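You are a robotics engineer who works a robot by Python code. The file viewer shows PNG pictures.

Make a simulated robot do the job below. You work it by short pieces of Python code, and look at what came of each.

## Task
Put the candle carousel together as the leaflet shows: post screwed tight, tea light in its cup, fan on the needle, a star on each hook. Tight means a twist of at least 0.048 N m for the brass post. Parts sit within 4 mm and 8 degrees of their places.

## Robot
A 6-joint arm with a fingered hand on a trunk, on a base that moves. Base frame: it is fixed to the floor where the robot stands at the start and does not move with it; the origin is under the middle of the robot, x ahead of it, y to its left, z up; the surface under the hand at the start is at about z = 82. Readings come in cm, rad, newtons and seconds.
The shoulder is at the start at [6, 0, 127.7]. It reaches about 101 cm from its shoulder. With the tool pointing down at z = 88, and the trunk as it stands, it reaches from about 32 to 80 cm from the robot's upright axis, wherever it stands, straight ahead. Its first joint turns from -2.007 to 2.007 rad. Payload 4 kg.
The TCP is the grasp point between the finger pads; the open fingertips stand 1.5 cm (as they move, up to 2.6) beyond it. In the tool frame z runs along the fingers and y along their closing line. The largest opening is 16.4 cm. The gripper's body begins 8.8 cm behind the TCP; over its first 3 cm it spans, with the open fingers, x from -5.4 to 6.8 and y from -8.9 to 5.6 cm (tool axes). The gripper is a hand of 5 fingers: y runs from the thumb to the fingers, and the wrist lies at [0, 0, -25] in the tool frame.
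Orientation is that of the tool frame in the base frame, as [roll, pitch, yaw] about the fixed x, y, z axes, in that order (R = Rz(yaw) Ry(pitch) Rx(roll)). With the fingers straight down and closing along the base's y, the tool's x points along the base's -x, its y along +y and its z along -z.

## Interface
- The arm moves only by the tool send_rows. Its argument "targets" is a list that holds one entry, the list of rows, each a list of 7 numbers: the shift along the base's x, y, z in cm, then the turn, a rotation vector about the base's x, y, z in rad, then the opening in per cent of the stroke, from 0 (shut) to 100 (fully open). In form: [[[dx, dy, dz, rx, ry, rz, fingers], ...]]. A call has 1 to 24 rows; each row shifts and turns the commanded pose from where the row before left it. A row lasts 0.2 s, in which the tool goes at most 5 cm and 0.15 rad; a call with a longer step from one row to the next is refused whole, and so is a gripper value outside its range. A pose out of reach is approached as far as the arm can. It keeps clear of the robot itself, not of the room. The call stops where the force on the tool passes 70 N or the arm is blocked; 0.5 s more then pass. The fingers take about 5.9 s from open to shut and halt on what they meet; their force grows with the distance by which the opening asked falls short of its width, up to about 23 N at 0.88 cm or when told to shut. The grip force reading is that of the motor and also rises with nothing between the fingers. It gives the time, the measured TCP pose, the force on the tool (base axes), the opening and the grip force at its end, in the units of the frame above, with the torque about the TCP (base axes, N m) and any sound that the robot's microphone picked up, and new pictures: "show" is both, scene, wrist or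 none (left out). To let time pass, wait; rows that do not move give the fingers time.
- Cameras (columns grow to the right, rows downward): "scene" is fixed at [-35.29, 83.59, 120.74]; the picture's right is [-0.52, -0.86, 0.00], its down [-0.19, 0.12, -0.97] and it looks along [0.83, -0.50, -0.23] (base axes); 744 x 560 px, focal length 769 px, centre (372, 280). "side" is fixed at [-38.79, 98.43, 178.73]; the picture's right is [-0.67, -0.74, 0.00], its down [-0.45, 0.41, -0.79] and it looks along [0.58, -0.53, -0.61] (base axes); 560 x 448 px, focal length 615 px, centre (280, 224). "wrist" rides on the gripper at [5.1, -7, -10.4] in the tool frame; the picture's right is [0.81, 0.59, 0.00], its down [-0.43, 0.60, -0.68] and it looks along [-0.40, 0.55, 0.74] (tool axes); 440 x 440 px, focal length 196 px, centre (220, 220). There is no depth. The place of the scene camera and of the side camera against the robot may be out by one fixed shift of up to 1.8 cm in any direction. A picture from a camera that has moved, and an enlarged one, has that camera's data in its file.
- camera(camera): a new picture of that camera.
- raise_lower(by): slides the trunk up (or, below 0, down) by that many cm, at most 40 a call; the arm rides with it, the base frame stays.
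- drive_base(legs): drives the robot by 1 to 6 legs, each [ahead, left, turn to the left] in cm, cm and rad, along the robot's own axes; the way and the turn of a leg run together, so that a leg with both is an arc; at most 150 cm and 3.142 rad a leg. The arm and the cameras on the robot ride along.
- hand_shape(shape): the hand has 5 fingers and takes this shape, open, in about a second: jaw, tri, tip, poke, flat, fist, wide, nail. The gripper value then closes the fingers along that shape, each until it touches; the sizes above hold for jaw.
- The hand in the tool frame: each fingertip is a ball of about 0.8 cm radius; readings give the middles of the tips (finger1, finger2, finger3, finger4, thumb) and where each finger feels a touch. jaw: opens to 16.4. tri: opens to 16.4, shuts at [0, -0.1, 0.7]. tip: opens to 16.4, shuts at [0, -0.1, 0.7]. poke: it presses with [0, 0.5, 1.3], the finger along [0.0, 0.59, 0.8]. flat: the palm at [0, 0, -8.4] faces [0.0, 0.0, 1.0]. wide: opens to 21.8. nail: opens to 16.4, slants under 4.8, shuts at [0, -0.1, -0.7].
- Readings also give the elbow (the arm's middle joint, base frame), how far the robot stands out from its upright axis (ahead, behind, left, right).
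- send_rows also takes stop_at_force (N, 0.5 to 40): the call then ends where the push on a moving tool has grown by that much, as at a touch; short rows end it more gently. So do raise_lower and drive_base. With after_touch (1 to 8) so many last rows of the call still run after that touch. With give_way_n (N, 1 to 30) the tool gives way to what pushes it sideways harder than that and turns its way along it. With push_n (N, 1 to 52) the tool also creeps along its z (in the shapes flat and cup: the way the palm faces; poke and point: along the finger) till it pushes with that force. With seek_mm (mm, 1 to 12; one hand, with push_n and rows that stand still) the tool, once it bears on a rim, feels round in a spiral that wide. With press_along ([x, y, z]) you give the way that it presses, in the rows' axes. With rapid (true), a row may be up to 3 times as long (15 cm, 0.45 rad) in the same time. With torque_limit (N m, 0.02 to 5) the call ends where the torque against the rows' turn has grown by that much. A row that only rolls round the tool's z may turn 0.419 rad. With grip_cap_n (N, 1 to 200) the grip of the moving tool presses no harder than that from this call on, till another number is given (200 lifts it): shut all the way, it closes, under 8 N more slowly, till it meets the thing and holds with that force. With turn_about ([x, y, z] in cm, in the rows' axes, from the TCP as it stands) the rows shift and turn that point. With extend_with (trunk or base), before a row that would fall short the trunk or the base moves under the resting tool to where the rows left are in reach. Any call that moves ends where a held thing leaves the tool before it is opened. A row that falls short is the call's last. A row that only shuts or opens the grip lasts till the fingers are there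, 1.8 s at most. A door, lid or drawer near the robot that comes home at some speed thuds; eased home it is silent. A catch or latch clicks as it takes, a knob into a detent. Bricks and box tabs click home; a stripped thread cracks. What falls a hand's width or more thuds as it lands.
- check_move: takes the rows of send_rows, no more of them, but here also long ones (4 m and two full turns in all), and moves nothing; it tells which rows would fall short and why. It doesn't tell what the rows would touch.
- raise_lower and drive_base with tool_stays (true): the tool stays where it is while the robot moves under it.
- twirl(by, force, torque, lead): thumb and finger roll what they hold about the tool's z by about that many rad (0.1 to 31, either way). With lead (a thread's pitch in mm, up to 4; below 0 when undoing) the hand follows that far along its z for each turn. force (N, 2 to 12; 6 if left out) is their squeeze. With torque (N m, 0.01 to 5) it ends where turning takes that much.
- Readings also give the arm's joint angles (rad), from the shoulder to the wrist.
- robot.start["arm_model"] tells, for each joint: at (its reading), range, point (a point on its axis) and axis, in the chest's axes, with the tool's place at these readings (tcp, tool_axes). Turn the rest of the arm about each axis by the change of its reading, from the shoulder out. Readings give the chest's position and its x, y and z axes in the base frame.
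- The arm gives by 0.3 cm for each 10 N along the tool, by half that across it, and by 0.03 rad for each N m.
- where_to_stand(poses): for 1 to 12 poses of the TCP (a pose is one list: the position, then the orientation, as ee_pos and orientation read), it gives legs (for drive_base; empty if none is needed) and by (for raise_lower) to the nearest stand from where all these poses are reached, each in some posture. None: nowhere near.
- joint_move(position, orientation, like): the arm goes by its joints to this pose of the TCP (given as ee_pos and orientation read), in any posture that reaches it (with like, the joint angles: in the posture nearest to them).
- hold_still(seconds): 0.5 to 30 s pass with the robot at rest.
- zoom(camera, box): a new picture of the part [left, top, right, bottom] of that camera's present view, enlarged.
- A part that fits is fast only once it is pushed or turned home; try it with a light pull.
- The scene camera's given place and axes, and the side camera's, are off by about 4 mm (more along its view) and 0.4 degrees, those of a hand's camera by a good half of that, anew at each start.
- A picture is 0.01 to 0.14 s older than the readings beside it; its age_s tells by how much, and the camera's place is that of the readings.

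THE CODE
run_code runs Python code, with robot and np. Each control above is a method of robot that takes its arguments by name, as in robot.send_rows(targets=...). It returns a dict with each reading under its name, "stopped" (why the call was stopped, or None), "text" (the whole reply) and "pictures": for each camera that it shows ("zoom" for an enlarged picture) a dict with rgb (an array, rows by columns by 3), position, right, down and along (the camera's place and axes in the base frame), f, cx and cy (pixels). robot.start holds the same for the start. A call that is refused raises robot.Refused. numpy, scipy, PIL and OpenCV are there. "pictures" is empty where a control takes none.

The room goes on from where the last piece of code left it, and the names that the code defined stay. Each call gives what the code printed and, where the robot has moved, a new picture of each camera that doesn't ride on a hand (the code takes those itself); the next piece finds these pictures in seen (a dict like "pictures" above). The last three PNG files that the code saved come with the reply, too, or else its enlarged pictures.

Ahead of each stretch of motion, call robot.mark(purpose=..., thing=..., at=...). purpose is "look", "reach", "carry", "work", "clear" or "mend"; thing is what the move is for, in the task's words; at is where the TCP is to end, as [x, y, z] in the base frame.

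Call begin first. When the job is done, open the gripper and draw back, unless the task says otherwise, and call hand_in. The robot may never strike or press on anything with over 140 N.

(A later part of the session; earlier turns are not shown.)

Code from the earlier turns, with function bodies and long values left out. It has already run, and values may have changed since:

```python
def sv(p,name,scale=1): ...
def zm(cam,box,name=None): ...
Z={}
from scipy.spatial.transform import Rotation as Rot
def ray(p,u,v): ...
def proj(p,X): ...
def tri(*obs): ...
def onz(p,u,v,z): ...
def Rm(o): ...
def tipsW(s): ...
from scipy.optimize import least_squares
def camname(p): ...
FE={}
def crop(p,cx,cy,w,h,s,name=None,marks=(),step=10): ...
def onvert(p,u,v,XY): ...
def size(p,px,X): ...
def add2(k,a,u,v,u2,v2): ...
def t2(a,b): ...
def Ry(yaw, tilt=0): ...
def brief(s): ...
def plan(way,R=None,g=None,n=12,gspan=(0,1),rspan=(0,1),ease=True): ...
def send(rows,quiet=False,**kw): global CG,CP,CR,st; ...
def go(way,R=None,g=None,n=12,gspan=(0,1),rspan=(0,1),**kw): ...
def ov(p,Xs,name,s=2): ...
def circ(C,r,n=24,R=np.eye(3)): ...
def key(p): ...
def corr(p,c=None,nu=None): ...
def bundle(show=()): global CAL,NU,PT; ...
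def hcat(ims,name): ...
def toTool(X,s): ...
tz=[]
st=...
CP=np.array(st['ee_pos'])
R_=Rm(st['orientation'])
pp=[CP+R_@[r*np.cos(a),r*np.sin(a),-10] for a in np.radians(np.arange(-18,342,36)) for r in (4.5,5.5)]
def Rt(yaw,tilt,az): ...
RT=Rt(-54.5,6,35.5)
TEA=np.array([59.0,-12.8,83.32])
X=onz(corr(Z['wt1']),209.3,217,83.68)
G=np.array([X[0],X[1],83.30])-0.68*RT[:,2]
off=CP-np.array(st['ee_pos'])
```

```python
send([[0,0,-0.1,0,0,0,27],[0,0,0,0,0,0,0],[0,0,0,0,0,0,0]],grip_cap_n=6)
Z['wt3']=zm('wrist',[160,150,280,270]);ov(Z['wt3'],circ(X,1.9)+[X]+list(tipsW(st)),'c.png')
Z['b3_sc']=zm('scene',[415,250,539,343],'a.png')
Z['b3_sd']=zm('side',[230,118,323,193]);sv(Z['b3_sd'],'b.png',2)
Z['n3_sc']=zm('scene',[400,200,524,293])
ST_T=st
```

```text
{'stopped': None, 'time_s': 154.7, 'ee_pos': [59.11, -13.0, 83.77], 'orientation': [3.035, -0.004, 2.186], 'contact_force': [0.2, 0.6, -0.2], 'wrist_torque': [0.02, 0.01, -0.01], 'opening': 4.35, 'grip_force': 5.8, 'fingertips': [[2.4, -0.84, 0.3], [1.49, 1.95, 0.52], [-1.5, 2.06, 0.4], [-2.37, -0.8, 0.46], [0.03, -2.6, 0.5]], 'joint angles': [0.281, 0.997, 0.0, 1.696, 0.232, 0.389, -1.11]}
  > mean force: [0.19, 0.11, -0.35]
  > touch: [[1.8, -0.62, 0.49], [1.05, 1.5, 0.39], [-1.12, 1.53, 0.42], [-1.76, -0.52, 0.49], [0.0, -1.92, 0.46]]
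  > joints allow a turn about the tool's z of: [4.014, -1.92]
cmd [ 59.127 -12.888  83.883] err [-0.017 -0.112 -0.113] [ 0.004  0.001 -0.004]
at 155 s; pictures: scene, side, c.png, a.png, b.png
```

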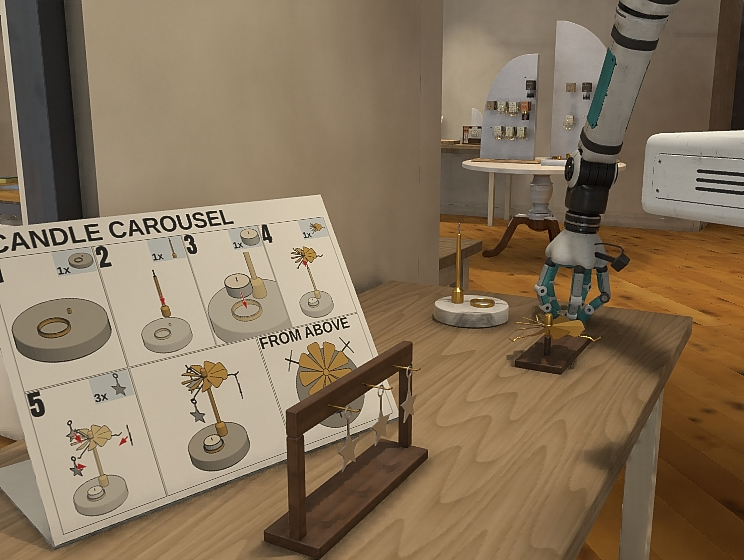

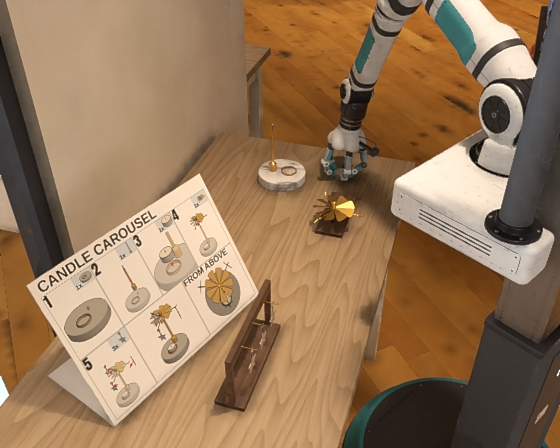

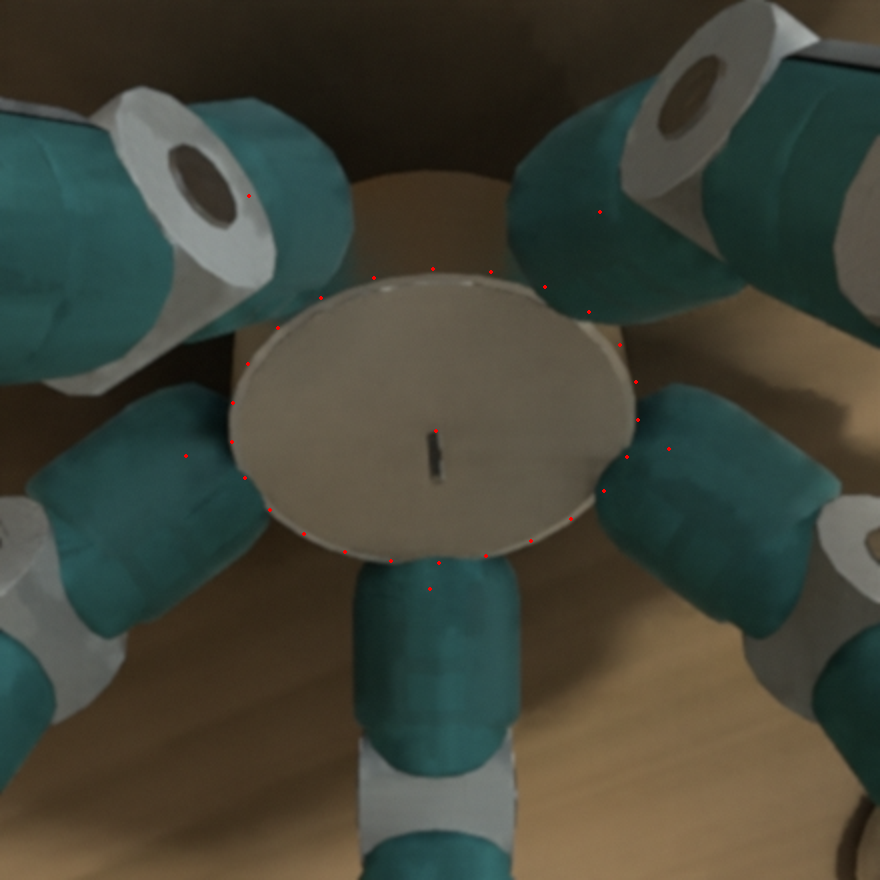

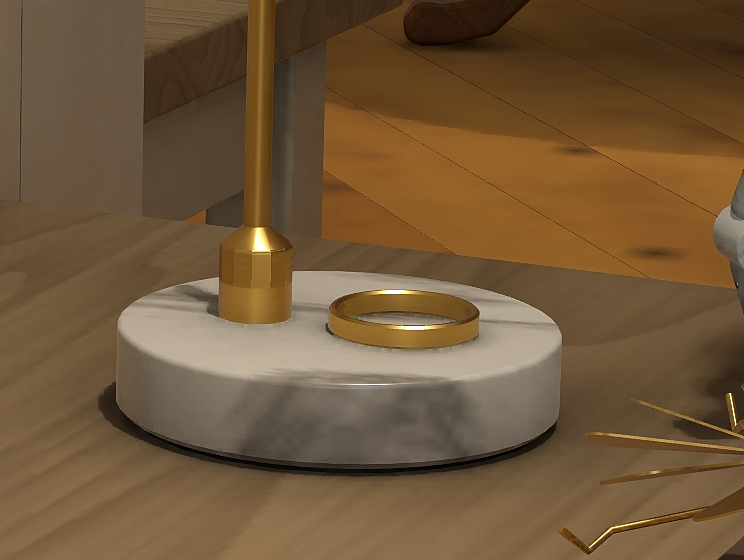

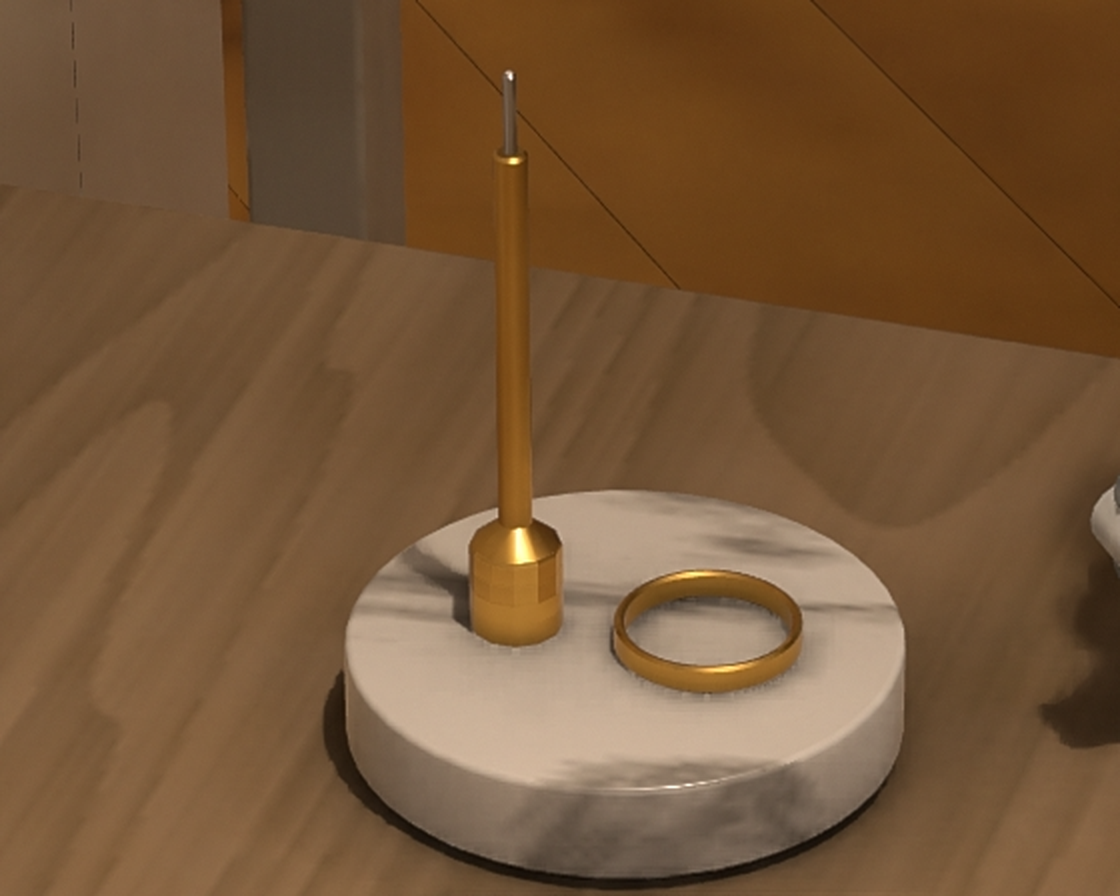

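```python
TB=np.array([0,0,0.45])+Rm(st['orientation']).T@[0,0,-1.15]
RP=Rt(-54.5,9.5,35.5)
CUP=PT['cup7']+[0.02,0.02,0]
G=np.array([CUP[0],CUP[1],86.1])-RP@TB
u=np.array([np.cos(np.radians(35.5)),np.sin(np.radians(35.5)),0])
robot.mark(purpose='carry',thing='tea light',at=(G-[0,0,0.9]).tolist())
go([CP+[0,0.2,3],[61,-8,88.6],G-3.5*u+[0,0,0.9],G],RP,0,n=16)
Z['t4_sc']=zm('scene',[415,250,539,343],'a.png')
Z['t4b_sc']=zm('scene',[415,200,539,293],'b.png')
Z['wt4']=zm('wrist',[160,140,280,260]);ov(Z['wt4'],circ(CUP,2.22),'c.png')
```

```text
{'stopped': None, 'time_s': 158.3, 'ee_pos': [67.61, -0.96, 87.68], 'orientation': [2.971, 0.003, 2.186], 'contact_force': [-0.6, 0.5, -0.1], 'wrist_torque': [-0.01, 0.0, 0.0], 'opening': 4.26, 'grip_force': 5.9, 'fingertips': [[2.4, -0.84, 0.3], [1.49, 1.95, 0.52], [-1.5, 2.06, 0.4], [-2.37, -0.8, 0.46], [0.03, -2.6, 0.5]], 'joint angles': [0.061, 0.998, 0.0, 1.536, 0.232, 0.482, -0.874]}
  > touch: [[1.83, -0.53, 0.42], [1.05, 1.57, 0.47], [-1.06, 1.56, 0.36], [-1.77, -0.62, 0.51], [0.05, -2.07, 0.43]]
  > joints allow a turn about the tool's z of: [3.84, -2.094]
cmd [67.697 -1.039 87.692] err [-0.087  0.079 -0.012] [ 0.    -0.006 -0.004]
at 158 s; pictures: scene, side, a.png, b.png, c.png
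```

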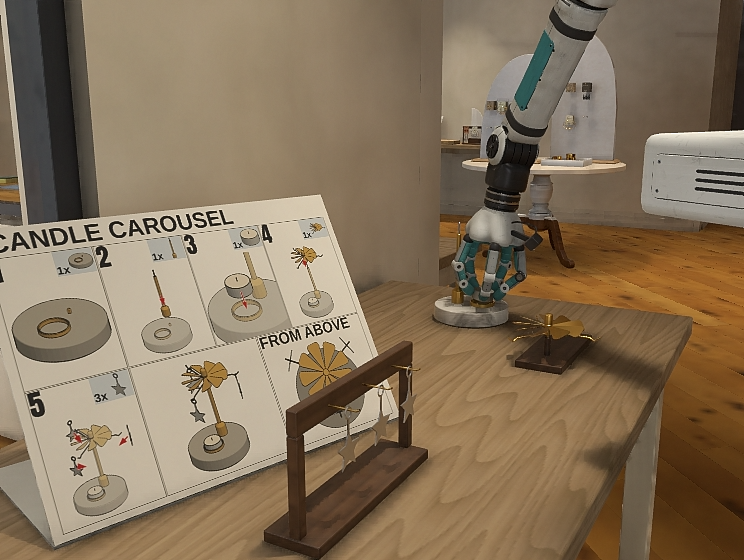

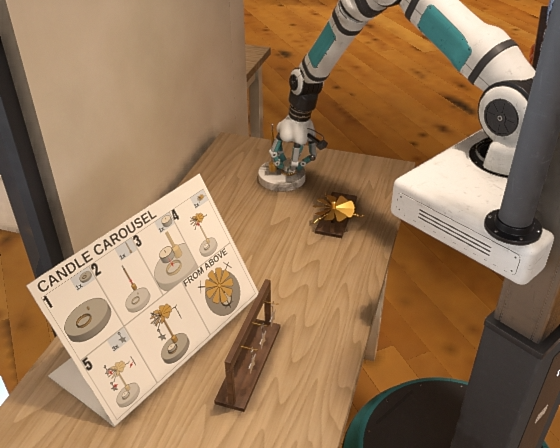

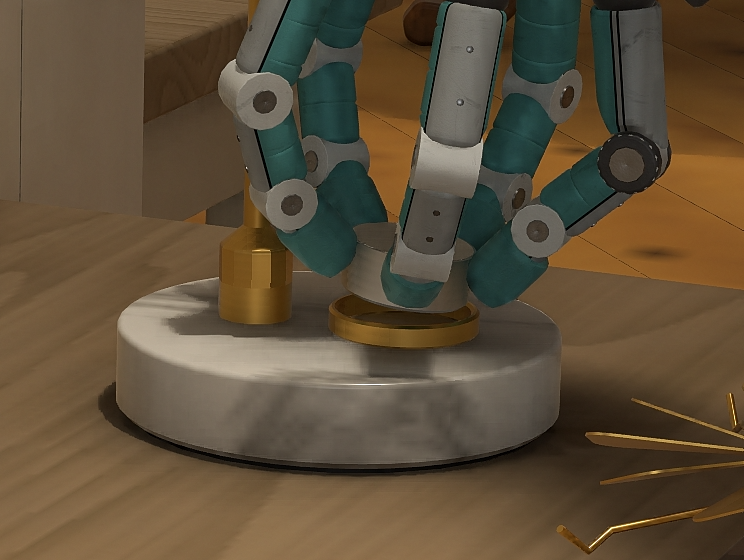

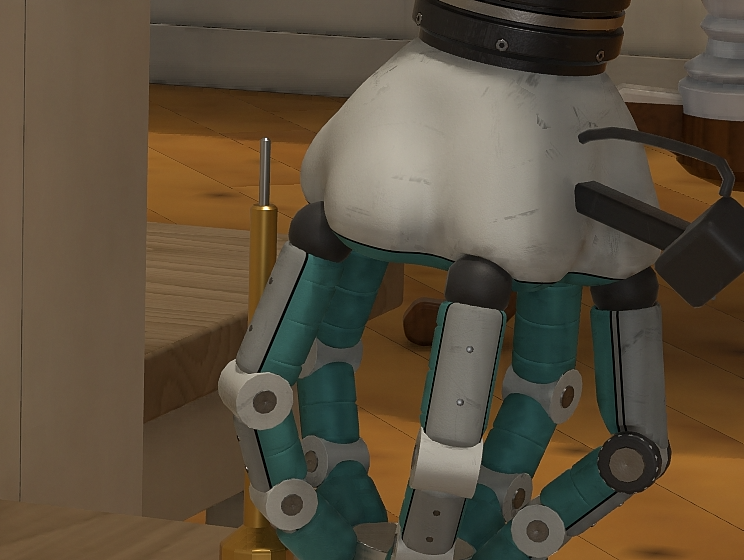

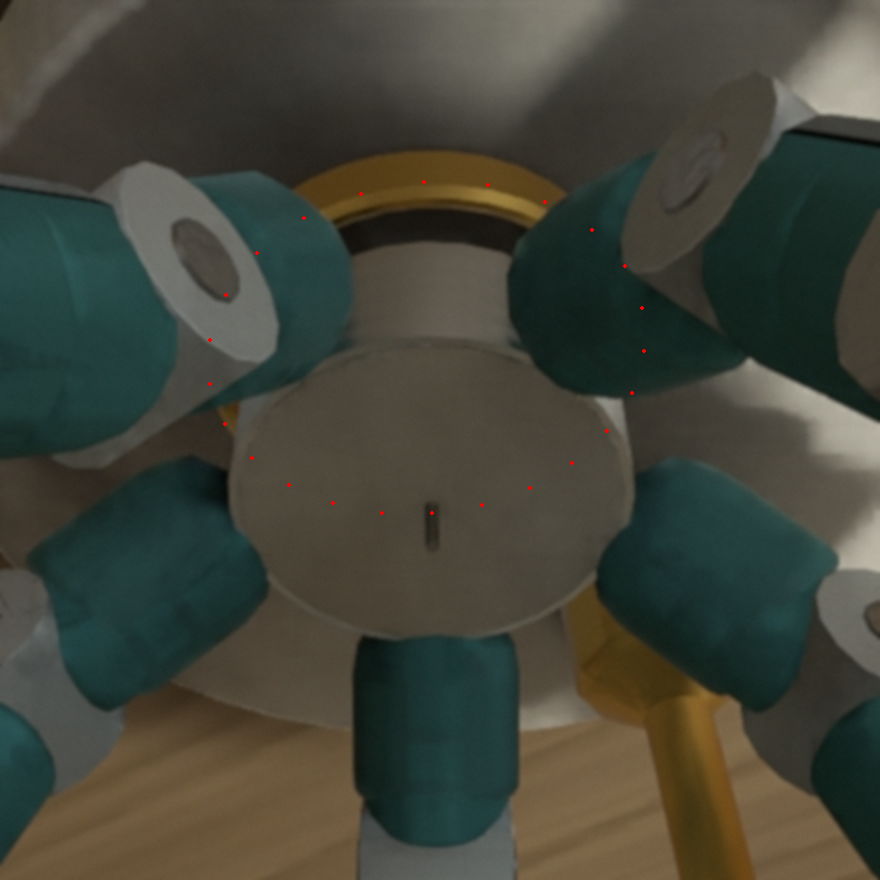

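```python
R_=Rm(st['orientation']);P_=np.array(st['ee_pos'])
Rtea=R_@Rm(ST_T['orientation']).T
B=P_+R_@TB;print(B,CUP)
Z['t4_sd']=zm('side',[240,125,333,200])
mk=circ(B,1.9,24,Rtea)+circ(B+Rtea@[0,0,1.5],1.9,24,Rtea)
crop(Z['t4_sc'],405,290,200,150,6,'a.png',marks=proj(corr(Z['t4_sc']),mk+circ(CUP,2.22)))
crop(Z['t4_sd'],295,255,150,120,7,'b.png',marks=proj(corr(Z['t4_sd']),mk+circ(CUP,2.22)))
ov(Z['wt4'],mk+circ(CUP,2.22),'c.png')
```

```text
[67.738 -0.881 86.089] [67.815 -0.96  85.589]
at 158 s; pictures: a.png, b.png, c.png
```

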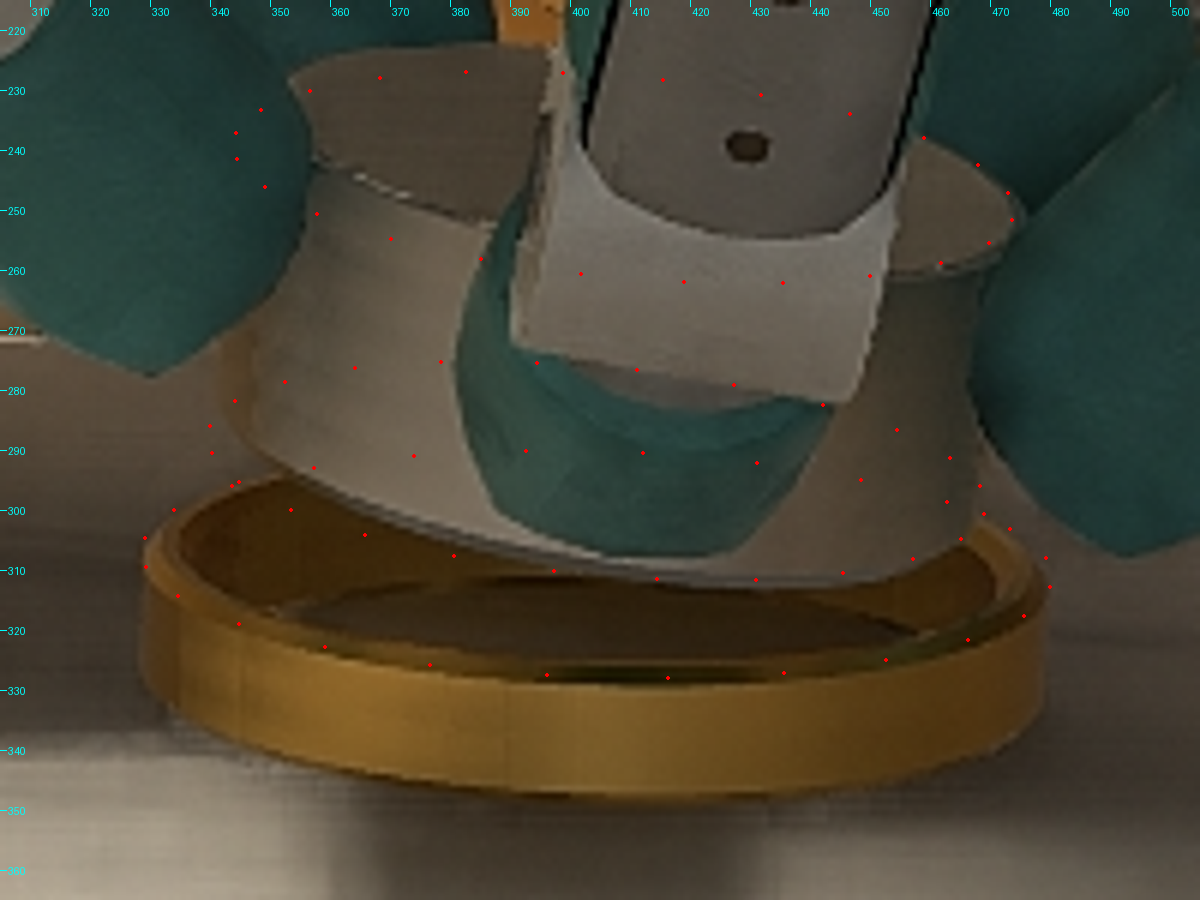

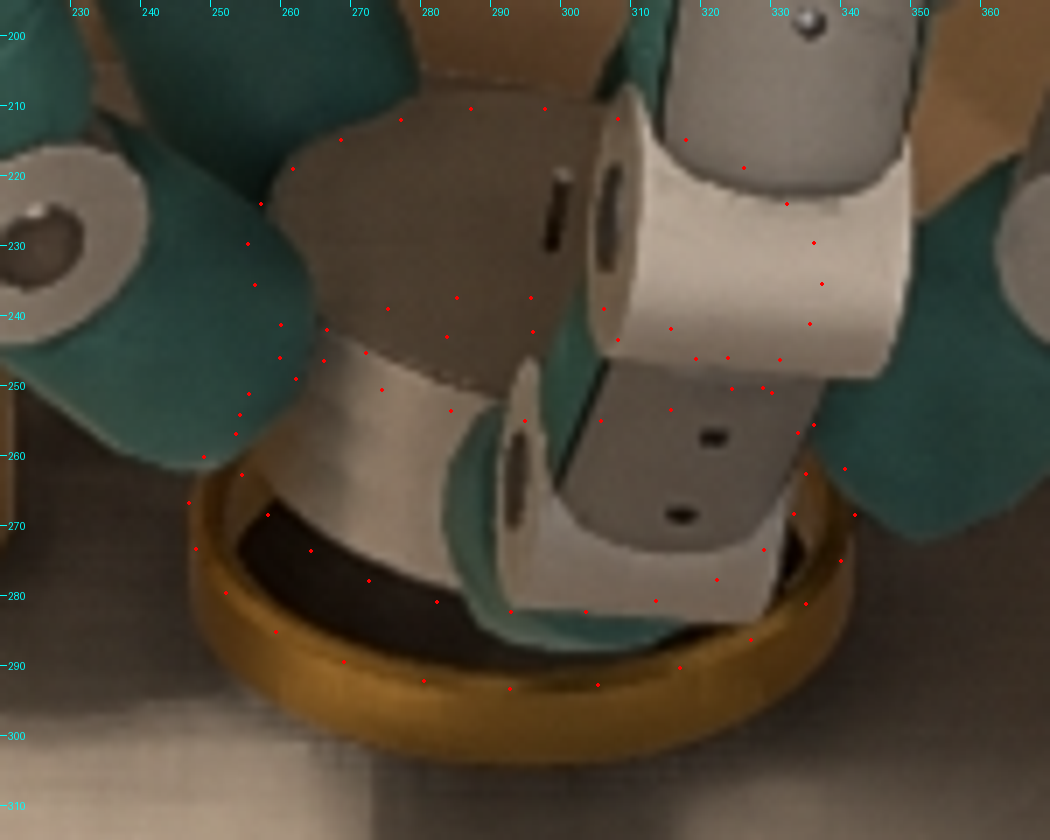

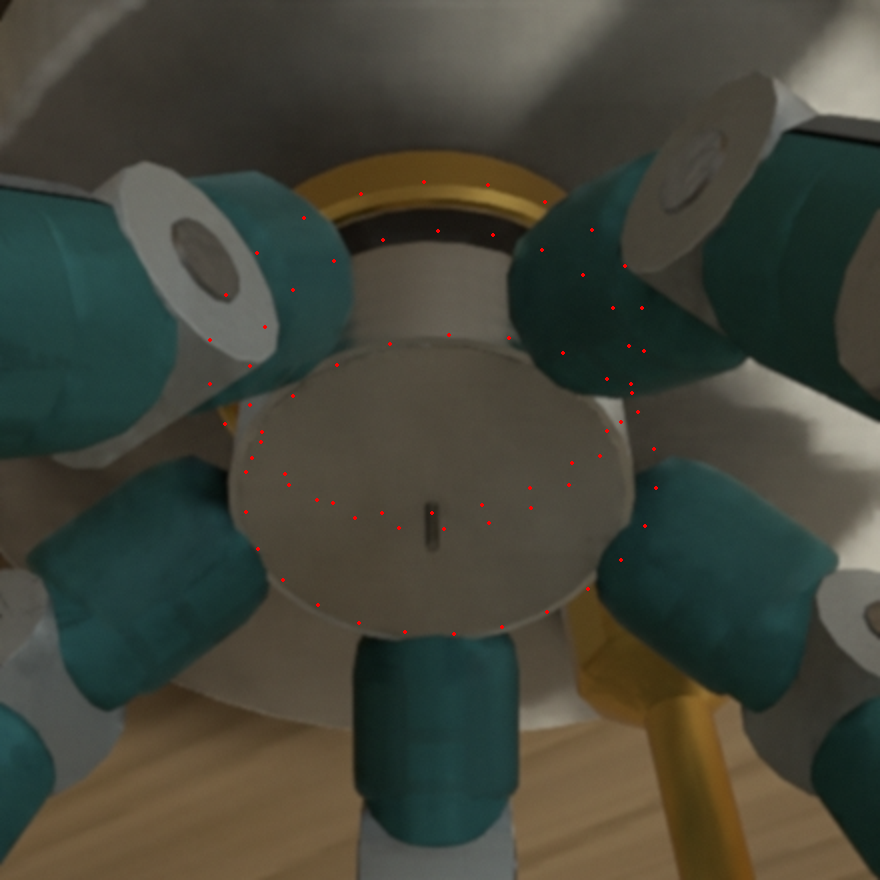

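```python
RP2=Rt(-54.5,7.5,35.5)
d=RP@TB-RP2@TB+[0,0.03,0]
rows=plan([CP+d+[0,0,-0.25]],RP2,0,n=3)+[[0,0,-0.1,0,0,0,0]]*9
send(rows,stop_at_force=3)
Z['t5_sc']=zm('scene',[415,250,539,343]);crop(Z['t5_sc'],405,300,200,150,5,'a.png')
Z['t5b_sc']=zm('scene',[415,200,539,293],'b.png')
Z['wt5']=zm('wrist',[160,140,280,260]);ov(Z['wt5'],circ(CUP,2.22),'c.png')
```

```text
{'stopped': "stopped in row 12: the force on the tool changed by as much as was asked; the commanded pose now lies on the row's line, as far along as the tool got", 'time_s': 161.3, 'ee_pos': [67.56, -1.19, 86.81], 'orientation': [3.009, 0.003, 2.187], 'contact_force': [-1.1, -0.1, 1.3], 'wrist_torque': [0.01, 0.02, -0.02], 'opening': 4.28, 'grip_force': 6.0, 'fingertips': [[2.4, -0.84, 0.3], [1.49, 1.95, 0.52], [-1.33, 2.06, 0.39], [-2.37, -0.8, 0.46], [0.03, -2.6, 0.5]], 'joint angles': [0.051, 1.031, 0.0, 1.492, 0.166, 0.517, -0.808]}
  > touch: [[1.78, -0.6, 0.48], [1.0, 1.49, 0.47], [-1.22, 1.45, 0.41], [-1.82, -0.53, 0.46], [-0.05, -2.06, 0.75]]
  > joints allow a turn about the tool's z of: [3.84, -2.094]
  > stopped in row 12: the force on the tool changed by as much as was asked; the commanded pose now lies on the row's line, as far along as the tool got
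cmd [67.56 -1.19 86.81] err [0. 0. 0.] [-0.001 -0.003 -0.003]
at 161 s; pictures: scene, side, a.png, b.png, c.png
```

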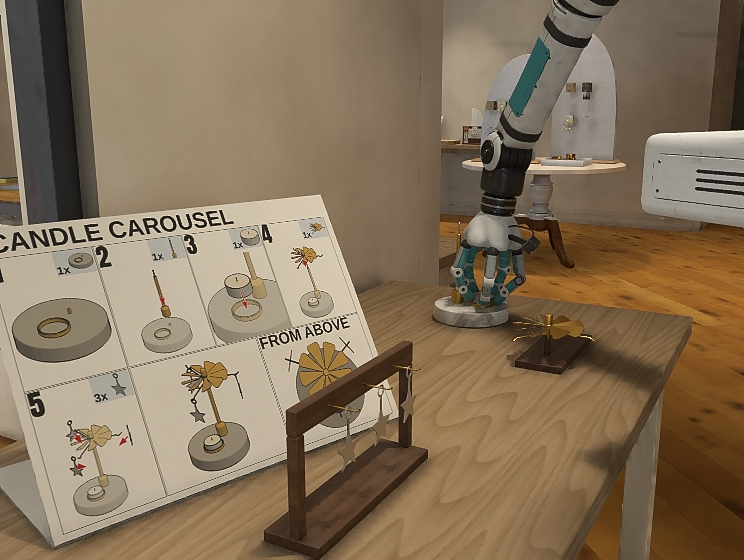

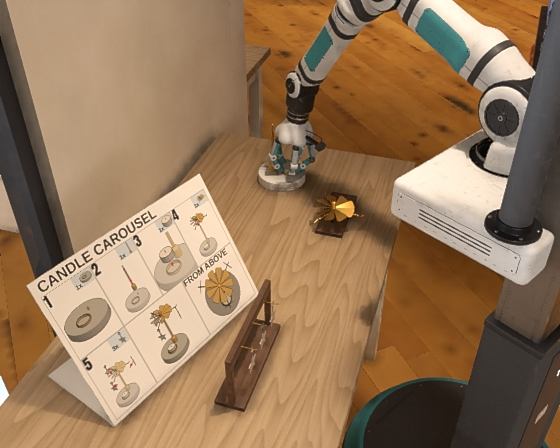

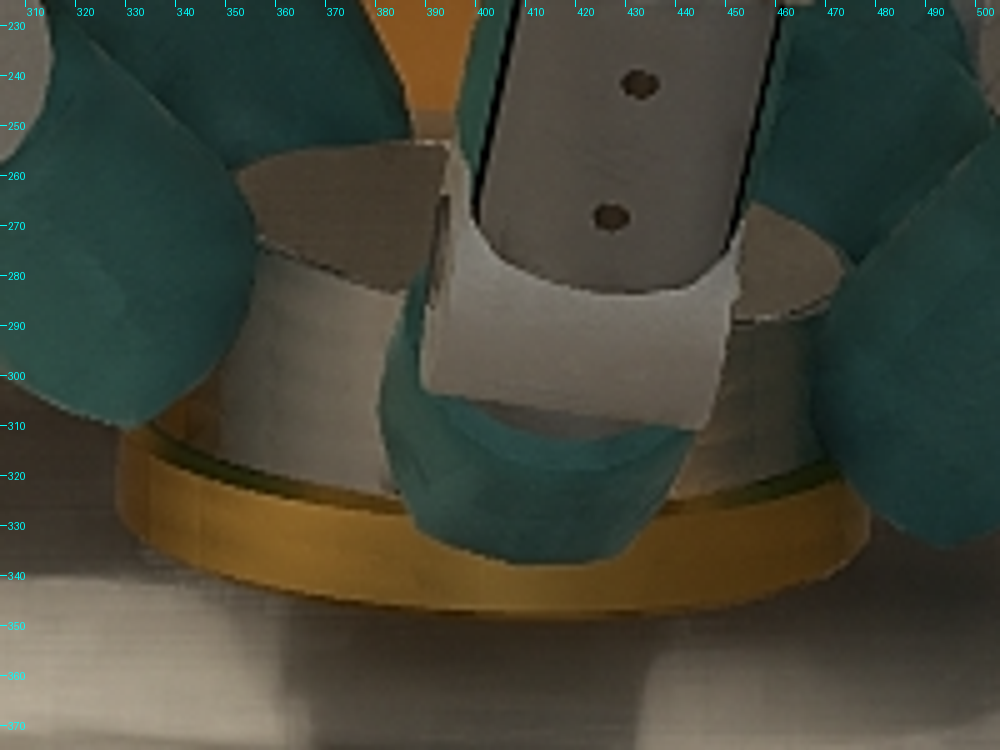

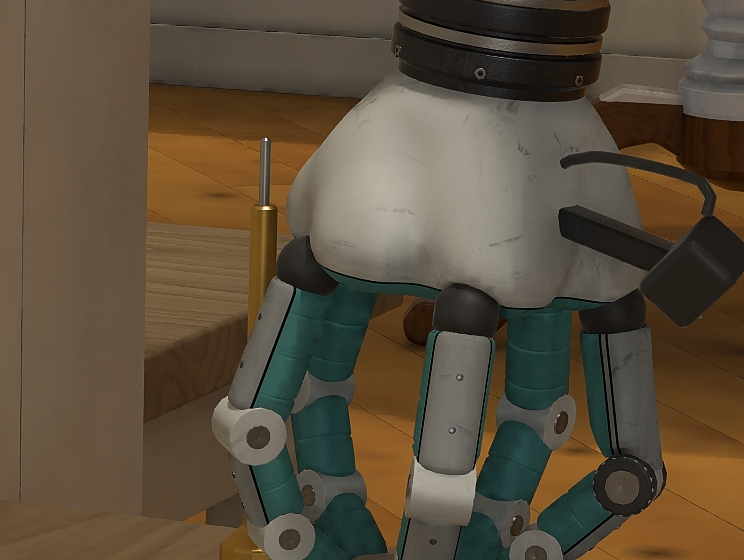

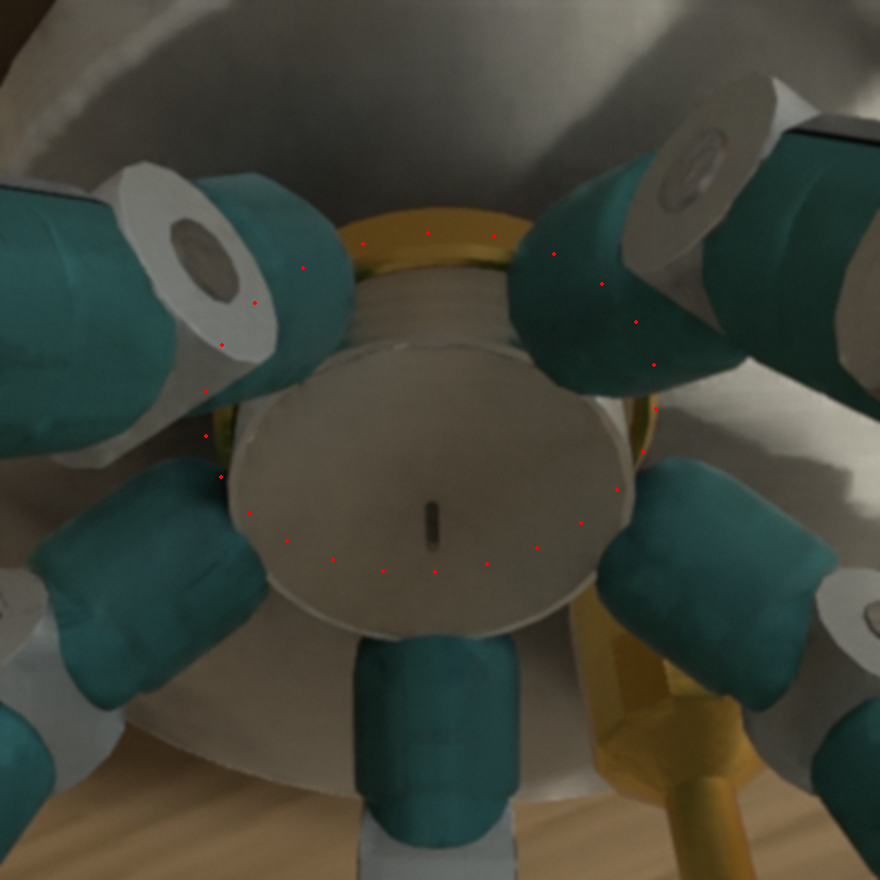

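```python
AM=robot.start['arm_model'];JI=[0,1,3,4,5,6]
Q0=np.array(AM['at']);LIM=np.array(AM['range'])
def fk(q6,chest=np.array([0.2,0.07,127.62])):
    q=Q0.copy();q[JI]=q6;R=np.eye(3);t=np.zeros(3);pts=[]
    for i in JI:
        a=np.array(AM['axis'][i]);a=a/np.linalg.norm(a);p=np.array(AM['point'][i])
        pts.append(R@p+t+chest)
        Ri=Rot.from_rotvec(a*(q[i]-Q0[i])).as_matrix();t=t+R@(p-Ri@p);R=R@Ri
    A=np.array(AM['tool_axes']).T
    return R@np.array(AM['tcp'])+t+chest,R@A,np.array(pts)
def ik(P,R,seed,dz=0,dxy=(0,0)):
    ch=np.array([0.2+dxy[0],0.07+dxy[1],127.62+dz])
    def f(q):
        p,r,_=fk(q,ch);return np.r_[p-P,30*Rot.from_matrix(r@R.T).as_rotvec()]
    lo=LIM[JI,0].copy();hi=LIM[JI,1].copy();lo[-1]=-9;hi[-1]=9
    o=least_squares(f,np.clip(seed,lo+1e-3,hi-1e-3),bounds=(lo,hi),max_nfev=60)
    return o.x,np.linalg.norm(o.fun),fk(o.x,ch)[2]
q=np.array(st['joint angles'])[JI];print(fk(q)[0],st['ee_pos'])
def RS(az,tau,roll=0): # fingers point toward azimuth az, tau from straight down, camera on top
    return Rt(az-234+roll,tau,az)
nn=np.array([0.8645,0.5027,0]);tt=np.array([-0.5027,0.8645,0])
for k in ['r1','r2','r3']:
  for tau in (90,80,70):
    R=RS(30.2,tau);P=PT[k]-[0,0,3.53]-0.55*R[:,2]
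    for dz in (0,-8):
        q,e,pts=ik(P,R,[-1.5,0.9,2,1.3,-1.2,0],dz);print(k,tau,dz,q,round(e,2),pts[2],pts[4])
for tau in (70,55):
  for hz in range(120,290,15):
    R=RS(hz-180,tau);a=np.radians(hz);ring=np.array([71.5+7*np.cos(a),1.7+7*np.sin(a),97.9])
    up=R@[0.588,-0.809,0];P=ring-3.53*up-0.55*R[:,2]
    q,e,pts=ik(P,R,[0,0.8,2,-(hz-180)/60,-1.0,0]);print(tau,hz,q,round(e,2),pts[4])
```

```text
[67.692 -1.084 87.068] [67.56, -1.19, 86.81]
r1 90 0 [-1.777  1.295  1.756  1.27  -1.414  2.426] 3.96 [ -1.093  34.26  133.525] [-2.589 41.632 93.618]
r1 90 -8 [-1.775  1.078  1.929  1.266 -1.414  2.384] 3.52 [ -0.605  32.231 132.931] [-2.443 41.333 93.397]
r1 80 0 [-1.776  1.26   1.809  1.262 -1.373  2.444] 0.0 [ -1.036  34.041 134.747] [-2.383 40.711 94.711]
r1 80 -8 [-1.776  1.037  1.971  1.274 -1.355  2.384] 0.0 [ -0.542  31.665 134.258] [-2.383 40.711 94.711]
r1 70 0 [-1.75   1.143  1.891  1.263 -1.186  2.404] 0.0 [  0.044  33.161 138.775] [-1.387 41.291 99.013]
r1 70 -8 [-1.75   0.92   2.03   1.296 -1.162  2.317] 0.0 [  0.63   29.925 137.948] [-1.387 41.291 99.013]
r2 90 0 [-1.735  1.252  1.911  1.238 -1.414  2.531] 5.11 [  0.38   34.245 135.035] [-0.079 37.272 94.541]
r2 90 -8 [-1.729  1.026  2.086  1.226 -1.414  2.484] 4.54 [  0.973  31.779 134.614] [ 0.209 36.826 94.326]
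r2 80 0 [-1.724  1.242  1.963  1.188 -1.414  2.572] 0.14 [  0.776  34.228 135.398] [ 0.61  35.586 94.811]
r2 80 -8 [-1.724  1.011  2.129  1.197 -1.394  2.512] 0.0 [  1.184  31.576 135.107] [ 0.62  35.516 94.693]
r2 70 0 [-1.694  1.121  2.045  1.159 -1.23   2.537] 0.0 [  1.933  33.199 139.5  ] [ 1.616 36.096 98.995]
r2 70 -8 [-1.694  0.883  2.19   1.191 -1.195  2.446] 0.0 [  2.393  29.492 139.057] [ 1.616 36.096 98.995]
r3 90 0 [-1.688  1.221  2.042  1.207 -1.414  2.622] 6.47 [  2.026  34.229 136.116] [ 2.186 33.232 95.519]
r3 90 -8 [-1.675  0.984  2.223  1.184 -1.414  2.57 ] 5.78 [  2.77   31.34  135.983] [ 2.678 32.622 95.393]
r3 80 0 [-1.659  1.208  2.1    1.125 -1.414  2.663] 1.75 [  3.027  34.221 136.557] [ 3.321 31.381 96.048]
r3 80 -8 [-1.654  0.98   2.271  1.118 -1.414  2.612] 0.93 [  3.438  31.344 136.096] [ 3.523 30.835 95.489]
r3 70 0 [-1.619  1.121  2.179  1.047 -1.297  2.659] 0.0 [  4.449  33.415 139.505] [ 4.611 30.912 98.973]
r3 70 -8 [-1.619  0.867  2.333  1.074 -1.248  2.568] 0.0 [  4.644  29.356 139.553] [ 4.611 30.912 98.973]
70 120 [-0.541  1.206  1.425  1.761 -1.276  1.976] 0.0 [ 55.396  29.603 103.321]
70 135 [-0.521  1.089  1.741  1.43  -1.158  2.184] 0.0 [ 48.723  24.484 103.32 ]
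70 150 [-0.443  1.021  1.983  1.014 -1.146  2.388] 0.0 [ 43.601  17.812 103.32 ]
70 165 [-0.285  0.992  2.145  0.548 -1.217  2.51 ] 0.0 [ 40.382  10.042 103.319]
70 180 [-0.051  0.987  2.21   0.05  -1.276  2.516] 0.0 [ 39.283   1.704 103.319]
70 195 [ 0.191  0.99   2.166 -0.451 -1.234  2.506] 0.0 [ 40.379  -6.634 103.319]
70 210 [ 0.367  1.012  2.022 -0.925 -1.154  2.605] 0.0 [ 43.597 -14.405 103.319]
70 225 [ 0.459  1.071  1.795 -1.354 -1.146  2.8  ] 0.0 [ 48.716 -21.079 103.319]
70 240 [ 0.489  1.178  1.495 -1.704 -1.244  3.011] 0.0 [ 55.389 -26.2   103.318]
70 255 [ 0.474  1.328  1.129 -1.952 -1.414  3.189] 0.52 [ 62.834 -29.085 103.566]
70 270 [ 0.421  1.343  1.02  -2.087 -1.414  3.209] 6.03 [ 66.691 -27.147 105.845]
70 285 [ 0.366  1.342  0.96  -2.212 -1.414  3.174] 11.45 [ 69.525 -24.287 107.797]
55 120 [-0.501  1.055  1.522  1.913 -1.054  1.85 ] 0.0 [ 56.528  27.644 109.663]
55 135 [-0.477  0.936  1.812  1.559 -0.896  2.025] 0.0 [ 50.323  22.885 109.663]
55 150 [-0.4    0.856  2.039  1.093 -0.827  2.244] 0.0 [ 45.561  16.682 109.662]
55 165 [-0.254  0.812  2.192  0.573 -0.841  2.421] 0.0 [ 42.567   9.457 109.662]
55 180 [-0.048  0.797  2.254  0.052 -0.868  2.507] 0.0 [ 41.545   1.704 109.661]
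55 195 [ 0.164  0.806  2.212 -0.468 -0.848  2.581] 0.0 [ 42.564  -6.049 109.661]
55 210 [ 0.324  0.844  2.076 -0.992 -0.823  2.74 ] 0.0 [ 45.556 -13.275 109.661]
55 225 [ 0.415  0.916  1.863 -1.475 -0.873  2.96 ] 0.0 [ 50.316 -19.48  109.661]
55 240 [ 0.448  1.027  1.586 -1.853 -1.016  3.147] 0.0 [ 56.52  -24.242 109.66 ]
55 255 [ 0.441  1.183  1.236 -2.117 -1.23   3.276] 0.0 [ 63.745 -27.235 109.66 ]
55 270 [ 0.404  1.333  0.908 -2.276 -1.414  3.324] 1.8 [ 69.818 -27.223 110.18 ]
55 285 [ 0.348  1.336  0.859 -2.38  -1.414  3.242] 7.03 [ 72.162 -23.985 111.681]
at 161 s; pictures: none, as the robot has not moved
```

```python
CR=Rm(st['orientation'])
robot.mark(purpose='clear',thing='tea light',at=[65.5,-2.7,91.5])
send([[0,0,0.05,0,0,0,30]],quiet=True)
go([CP-RP2[:,2]*2.4-0.1*u,CP-RP2[:,2]*4.5-2.6*u],None,30,n=6,quiet=True)
H=PT['hubtop'];print(H)
robot.mark(purpose='reach',thing='fan',at=[H[0],H[1],89.7])
go([CP-4*u+[0,0,2],[48,3.5,95],[H[0],H[1],93.6],[H[0],H[1],92.4]],Ry(-75),13,n=14,rspan=(0.15,1))
Z['t6_sc']=zm('scene',[415,250,539,343],'a.png')
Z['f1_sc']=zm('scene',[490,275,614,368],'b.png')
Z['wf1']=zm('wrist',[150,125,290,265]);ov(Z['wf1'],[PT[k] for k in['hubtop','hookR','hookL','hookB']],'c.png')
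Z['t6_sd']=zm('side',[230,118,323,193]);Z['n6_sc']=zm('scene',[400,200,524,293])
```

```text
[44.805  5.308 89.643]
{'stopped': None, 'time_s': 167.5, 'ee_pos': [44.9, 5.46, 92.44], 'orientation': [-3.141, 0.0, 1.832], 'contact_force': [-0.4, 0.1, 0.3], 'wrist_torque': [-0.01, 0.02, 0.02], 'opening': 2.11, 'grip_force': 0.1, 'fingertips': [[1.67, -0.65, 0.57], [1.07, 1.42, 0.73], [-1.1, 1.46, 0.74], [-1.68, -0.67, 0.53], [-0.02, -1.85, 0.57]], 'joint angles': [-0.136, 0.593, 0.0, 2.234, 0.0, 0.314, -0.126]}
  > joints allow a turn about the tool's z of: [3.142, -2.793]
cmd [44.805  5.308 92.4  ] err [0.095 0.152 0.04 ] [-0.     0.001 -0.001]
at 168 s; pictures: scene, side, a.png, b.png, c.png
```

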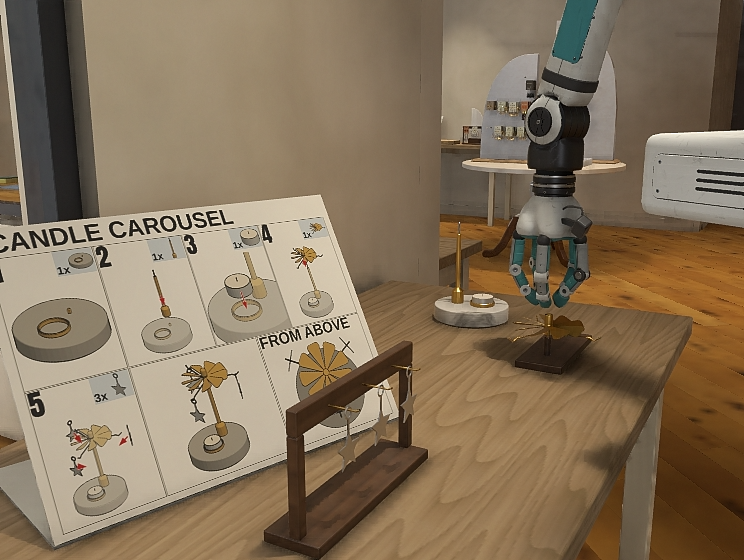

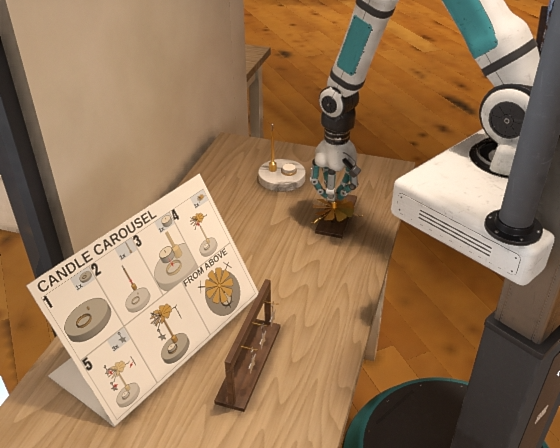

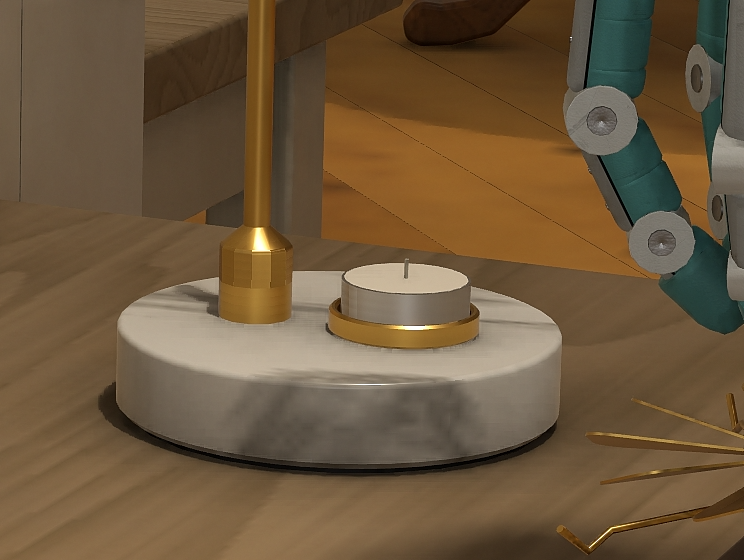

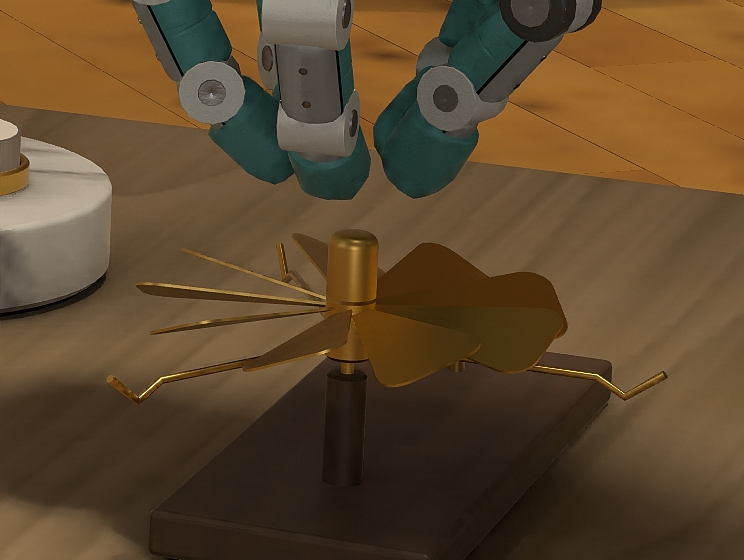

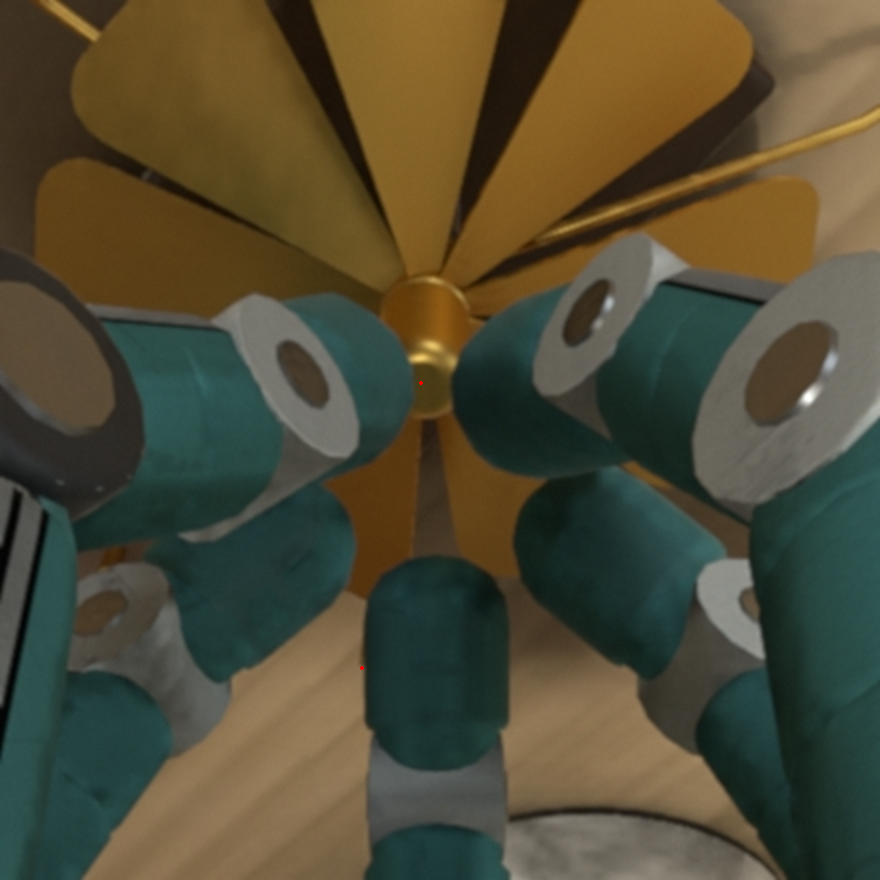

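```python
X=onz(corr(Z['wf1']),213.5,192,89.65);print(X)
FE['hubtop'].append((Z['wf1'],213.5,192,2))
off=CP-np.array(st['ee_pos'])
G=np.array([X[0],X[1],89.68])
rows=plan([G+off+[0,0,1.6],G+off],None,12,n=6)+[[0,0,0,0,0,0,0]]*2
send(rows,grip_cap_n=6)
Z['f2_sc']=zm('scene',[490,275,614,368],'b.png')
Z['wf2']=zm('wrist',[150,125,290,265]);ov(Z['wf2'],[PT[k] for k in['hubtop','hookR','hookL','hookB']],'c.png');ST_F=st
sv(Z['n6_sc'],'a.png')
```

```text
[44.845  5.371 89.65 ]
{'stopped': None, 'time_s': 170.6, 'ee_pos': [44.86, 5.44, 89.54], 'orientation': [-3.141, 0.001, 1.832], 'contact_force': [-0.5, -1.7, 0.1], 'wrist_torque': [-0.03, -0.03, 0.02], 'opening': 0.75, 'grip_force': 4.3, 'fingertips': [[1.12, -0.43, 0.59], [0.74, 0.89, 0.71], [-0.67, 0.9, 0.74], [-1.04, -0.44, 0.65], [-0.02, -1.34, 0.7]], 'joint angles': [-0.136, 0.675, 0.0, 2.21, -0.002, 0.257, -0.124]}
  > mean force: [-0.41, -0.86, -0.15]
  > touch: [[0.66, -0.33, 0.65], [0.31, 0.35, 0.73], [-0.29, 0.49, 0.64], [-0.59, -0.34, 0.69], [0.0, -0.63, 0.73]]
  > joints allow a turn about the tool's z of: [3.142, -2.793]
cmd [44.75   5.219 89.64 ] err [ 0.11   0.221 -0.1  ] [-0.001  0.    -0.001]
at 171 s; pictures: scene, side, b.png, c.png, a.png
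```

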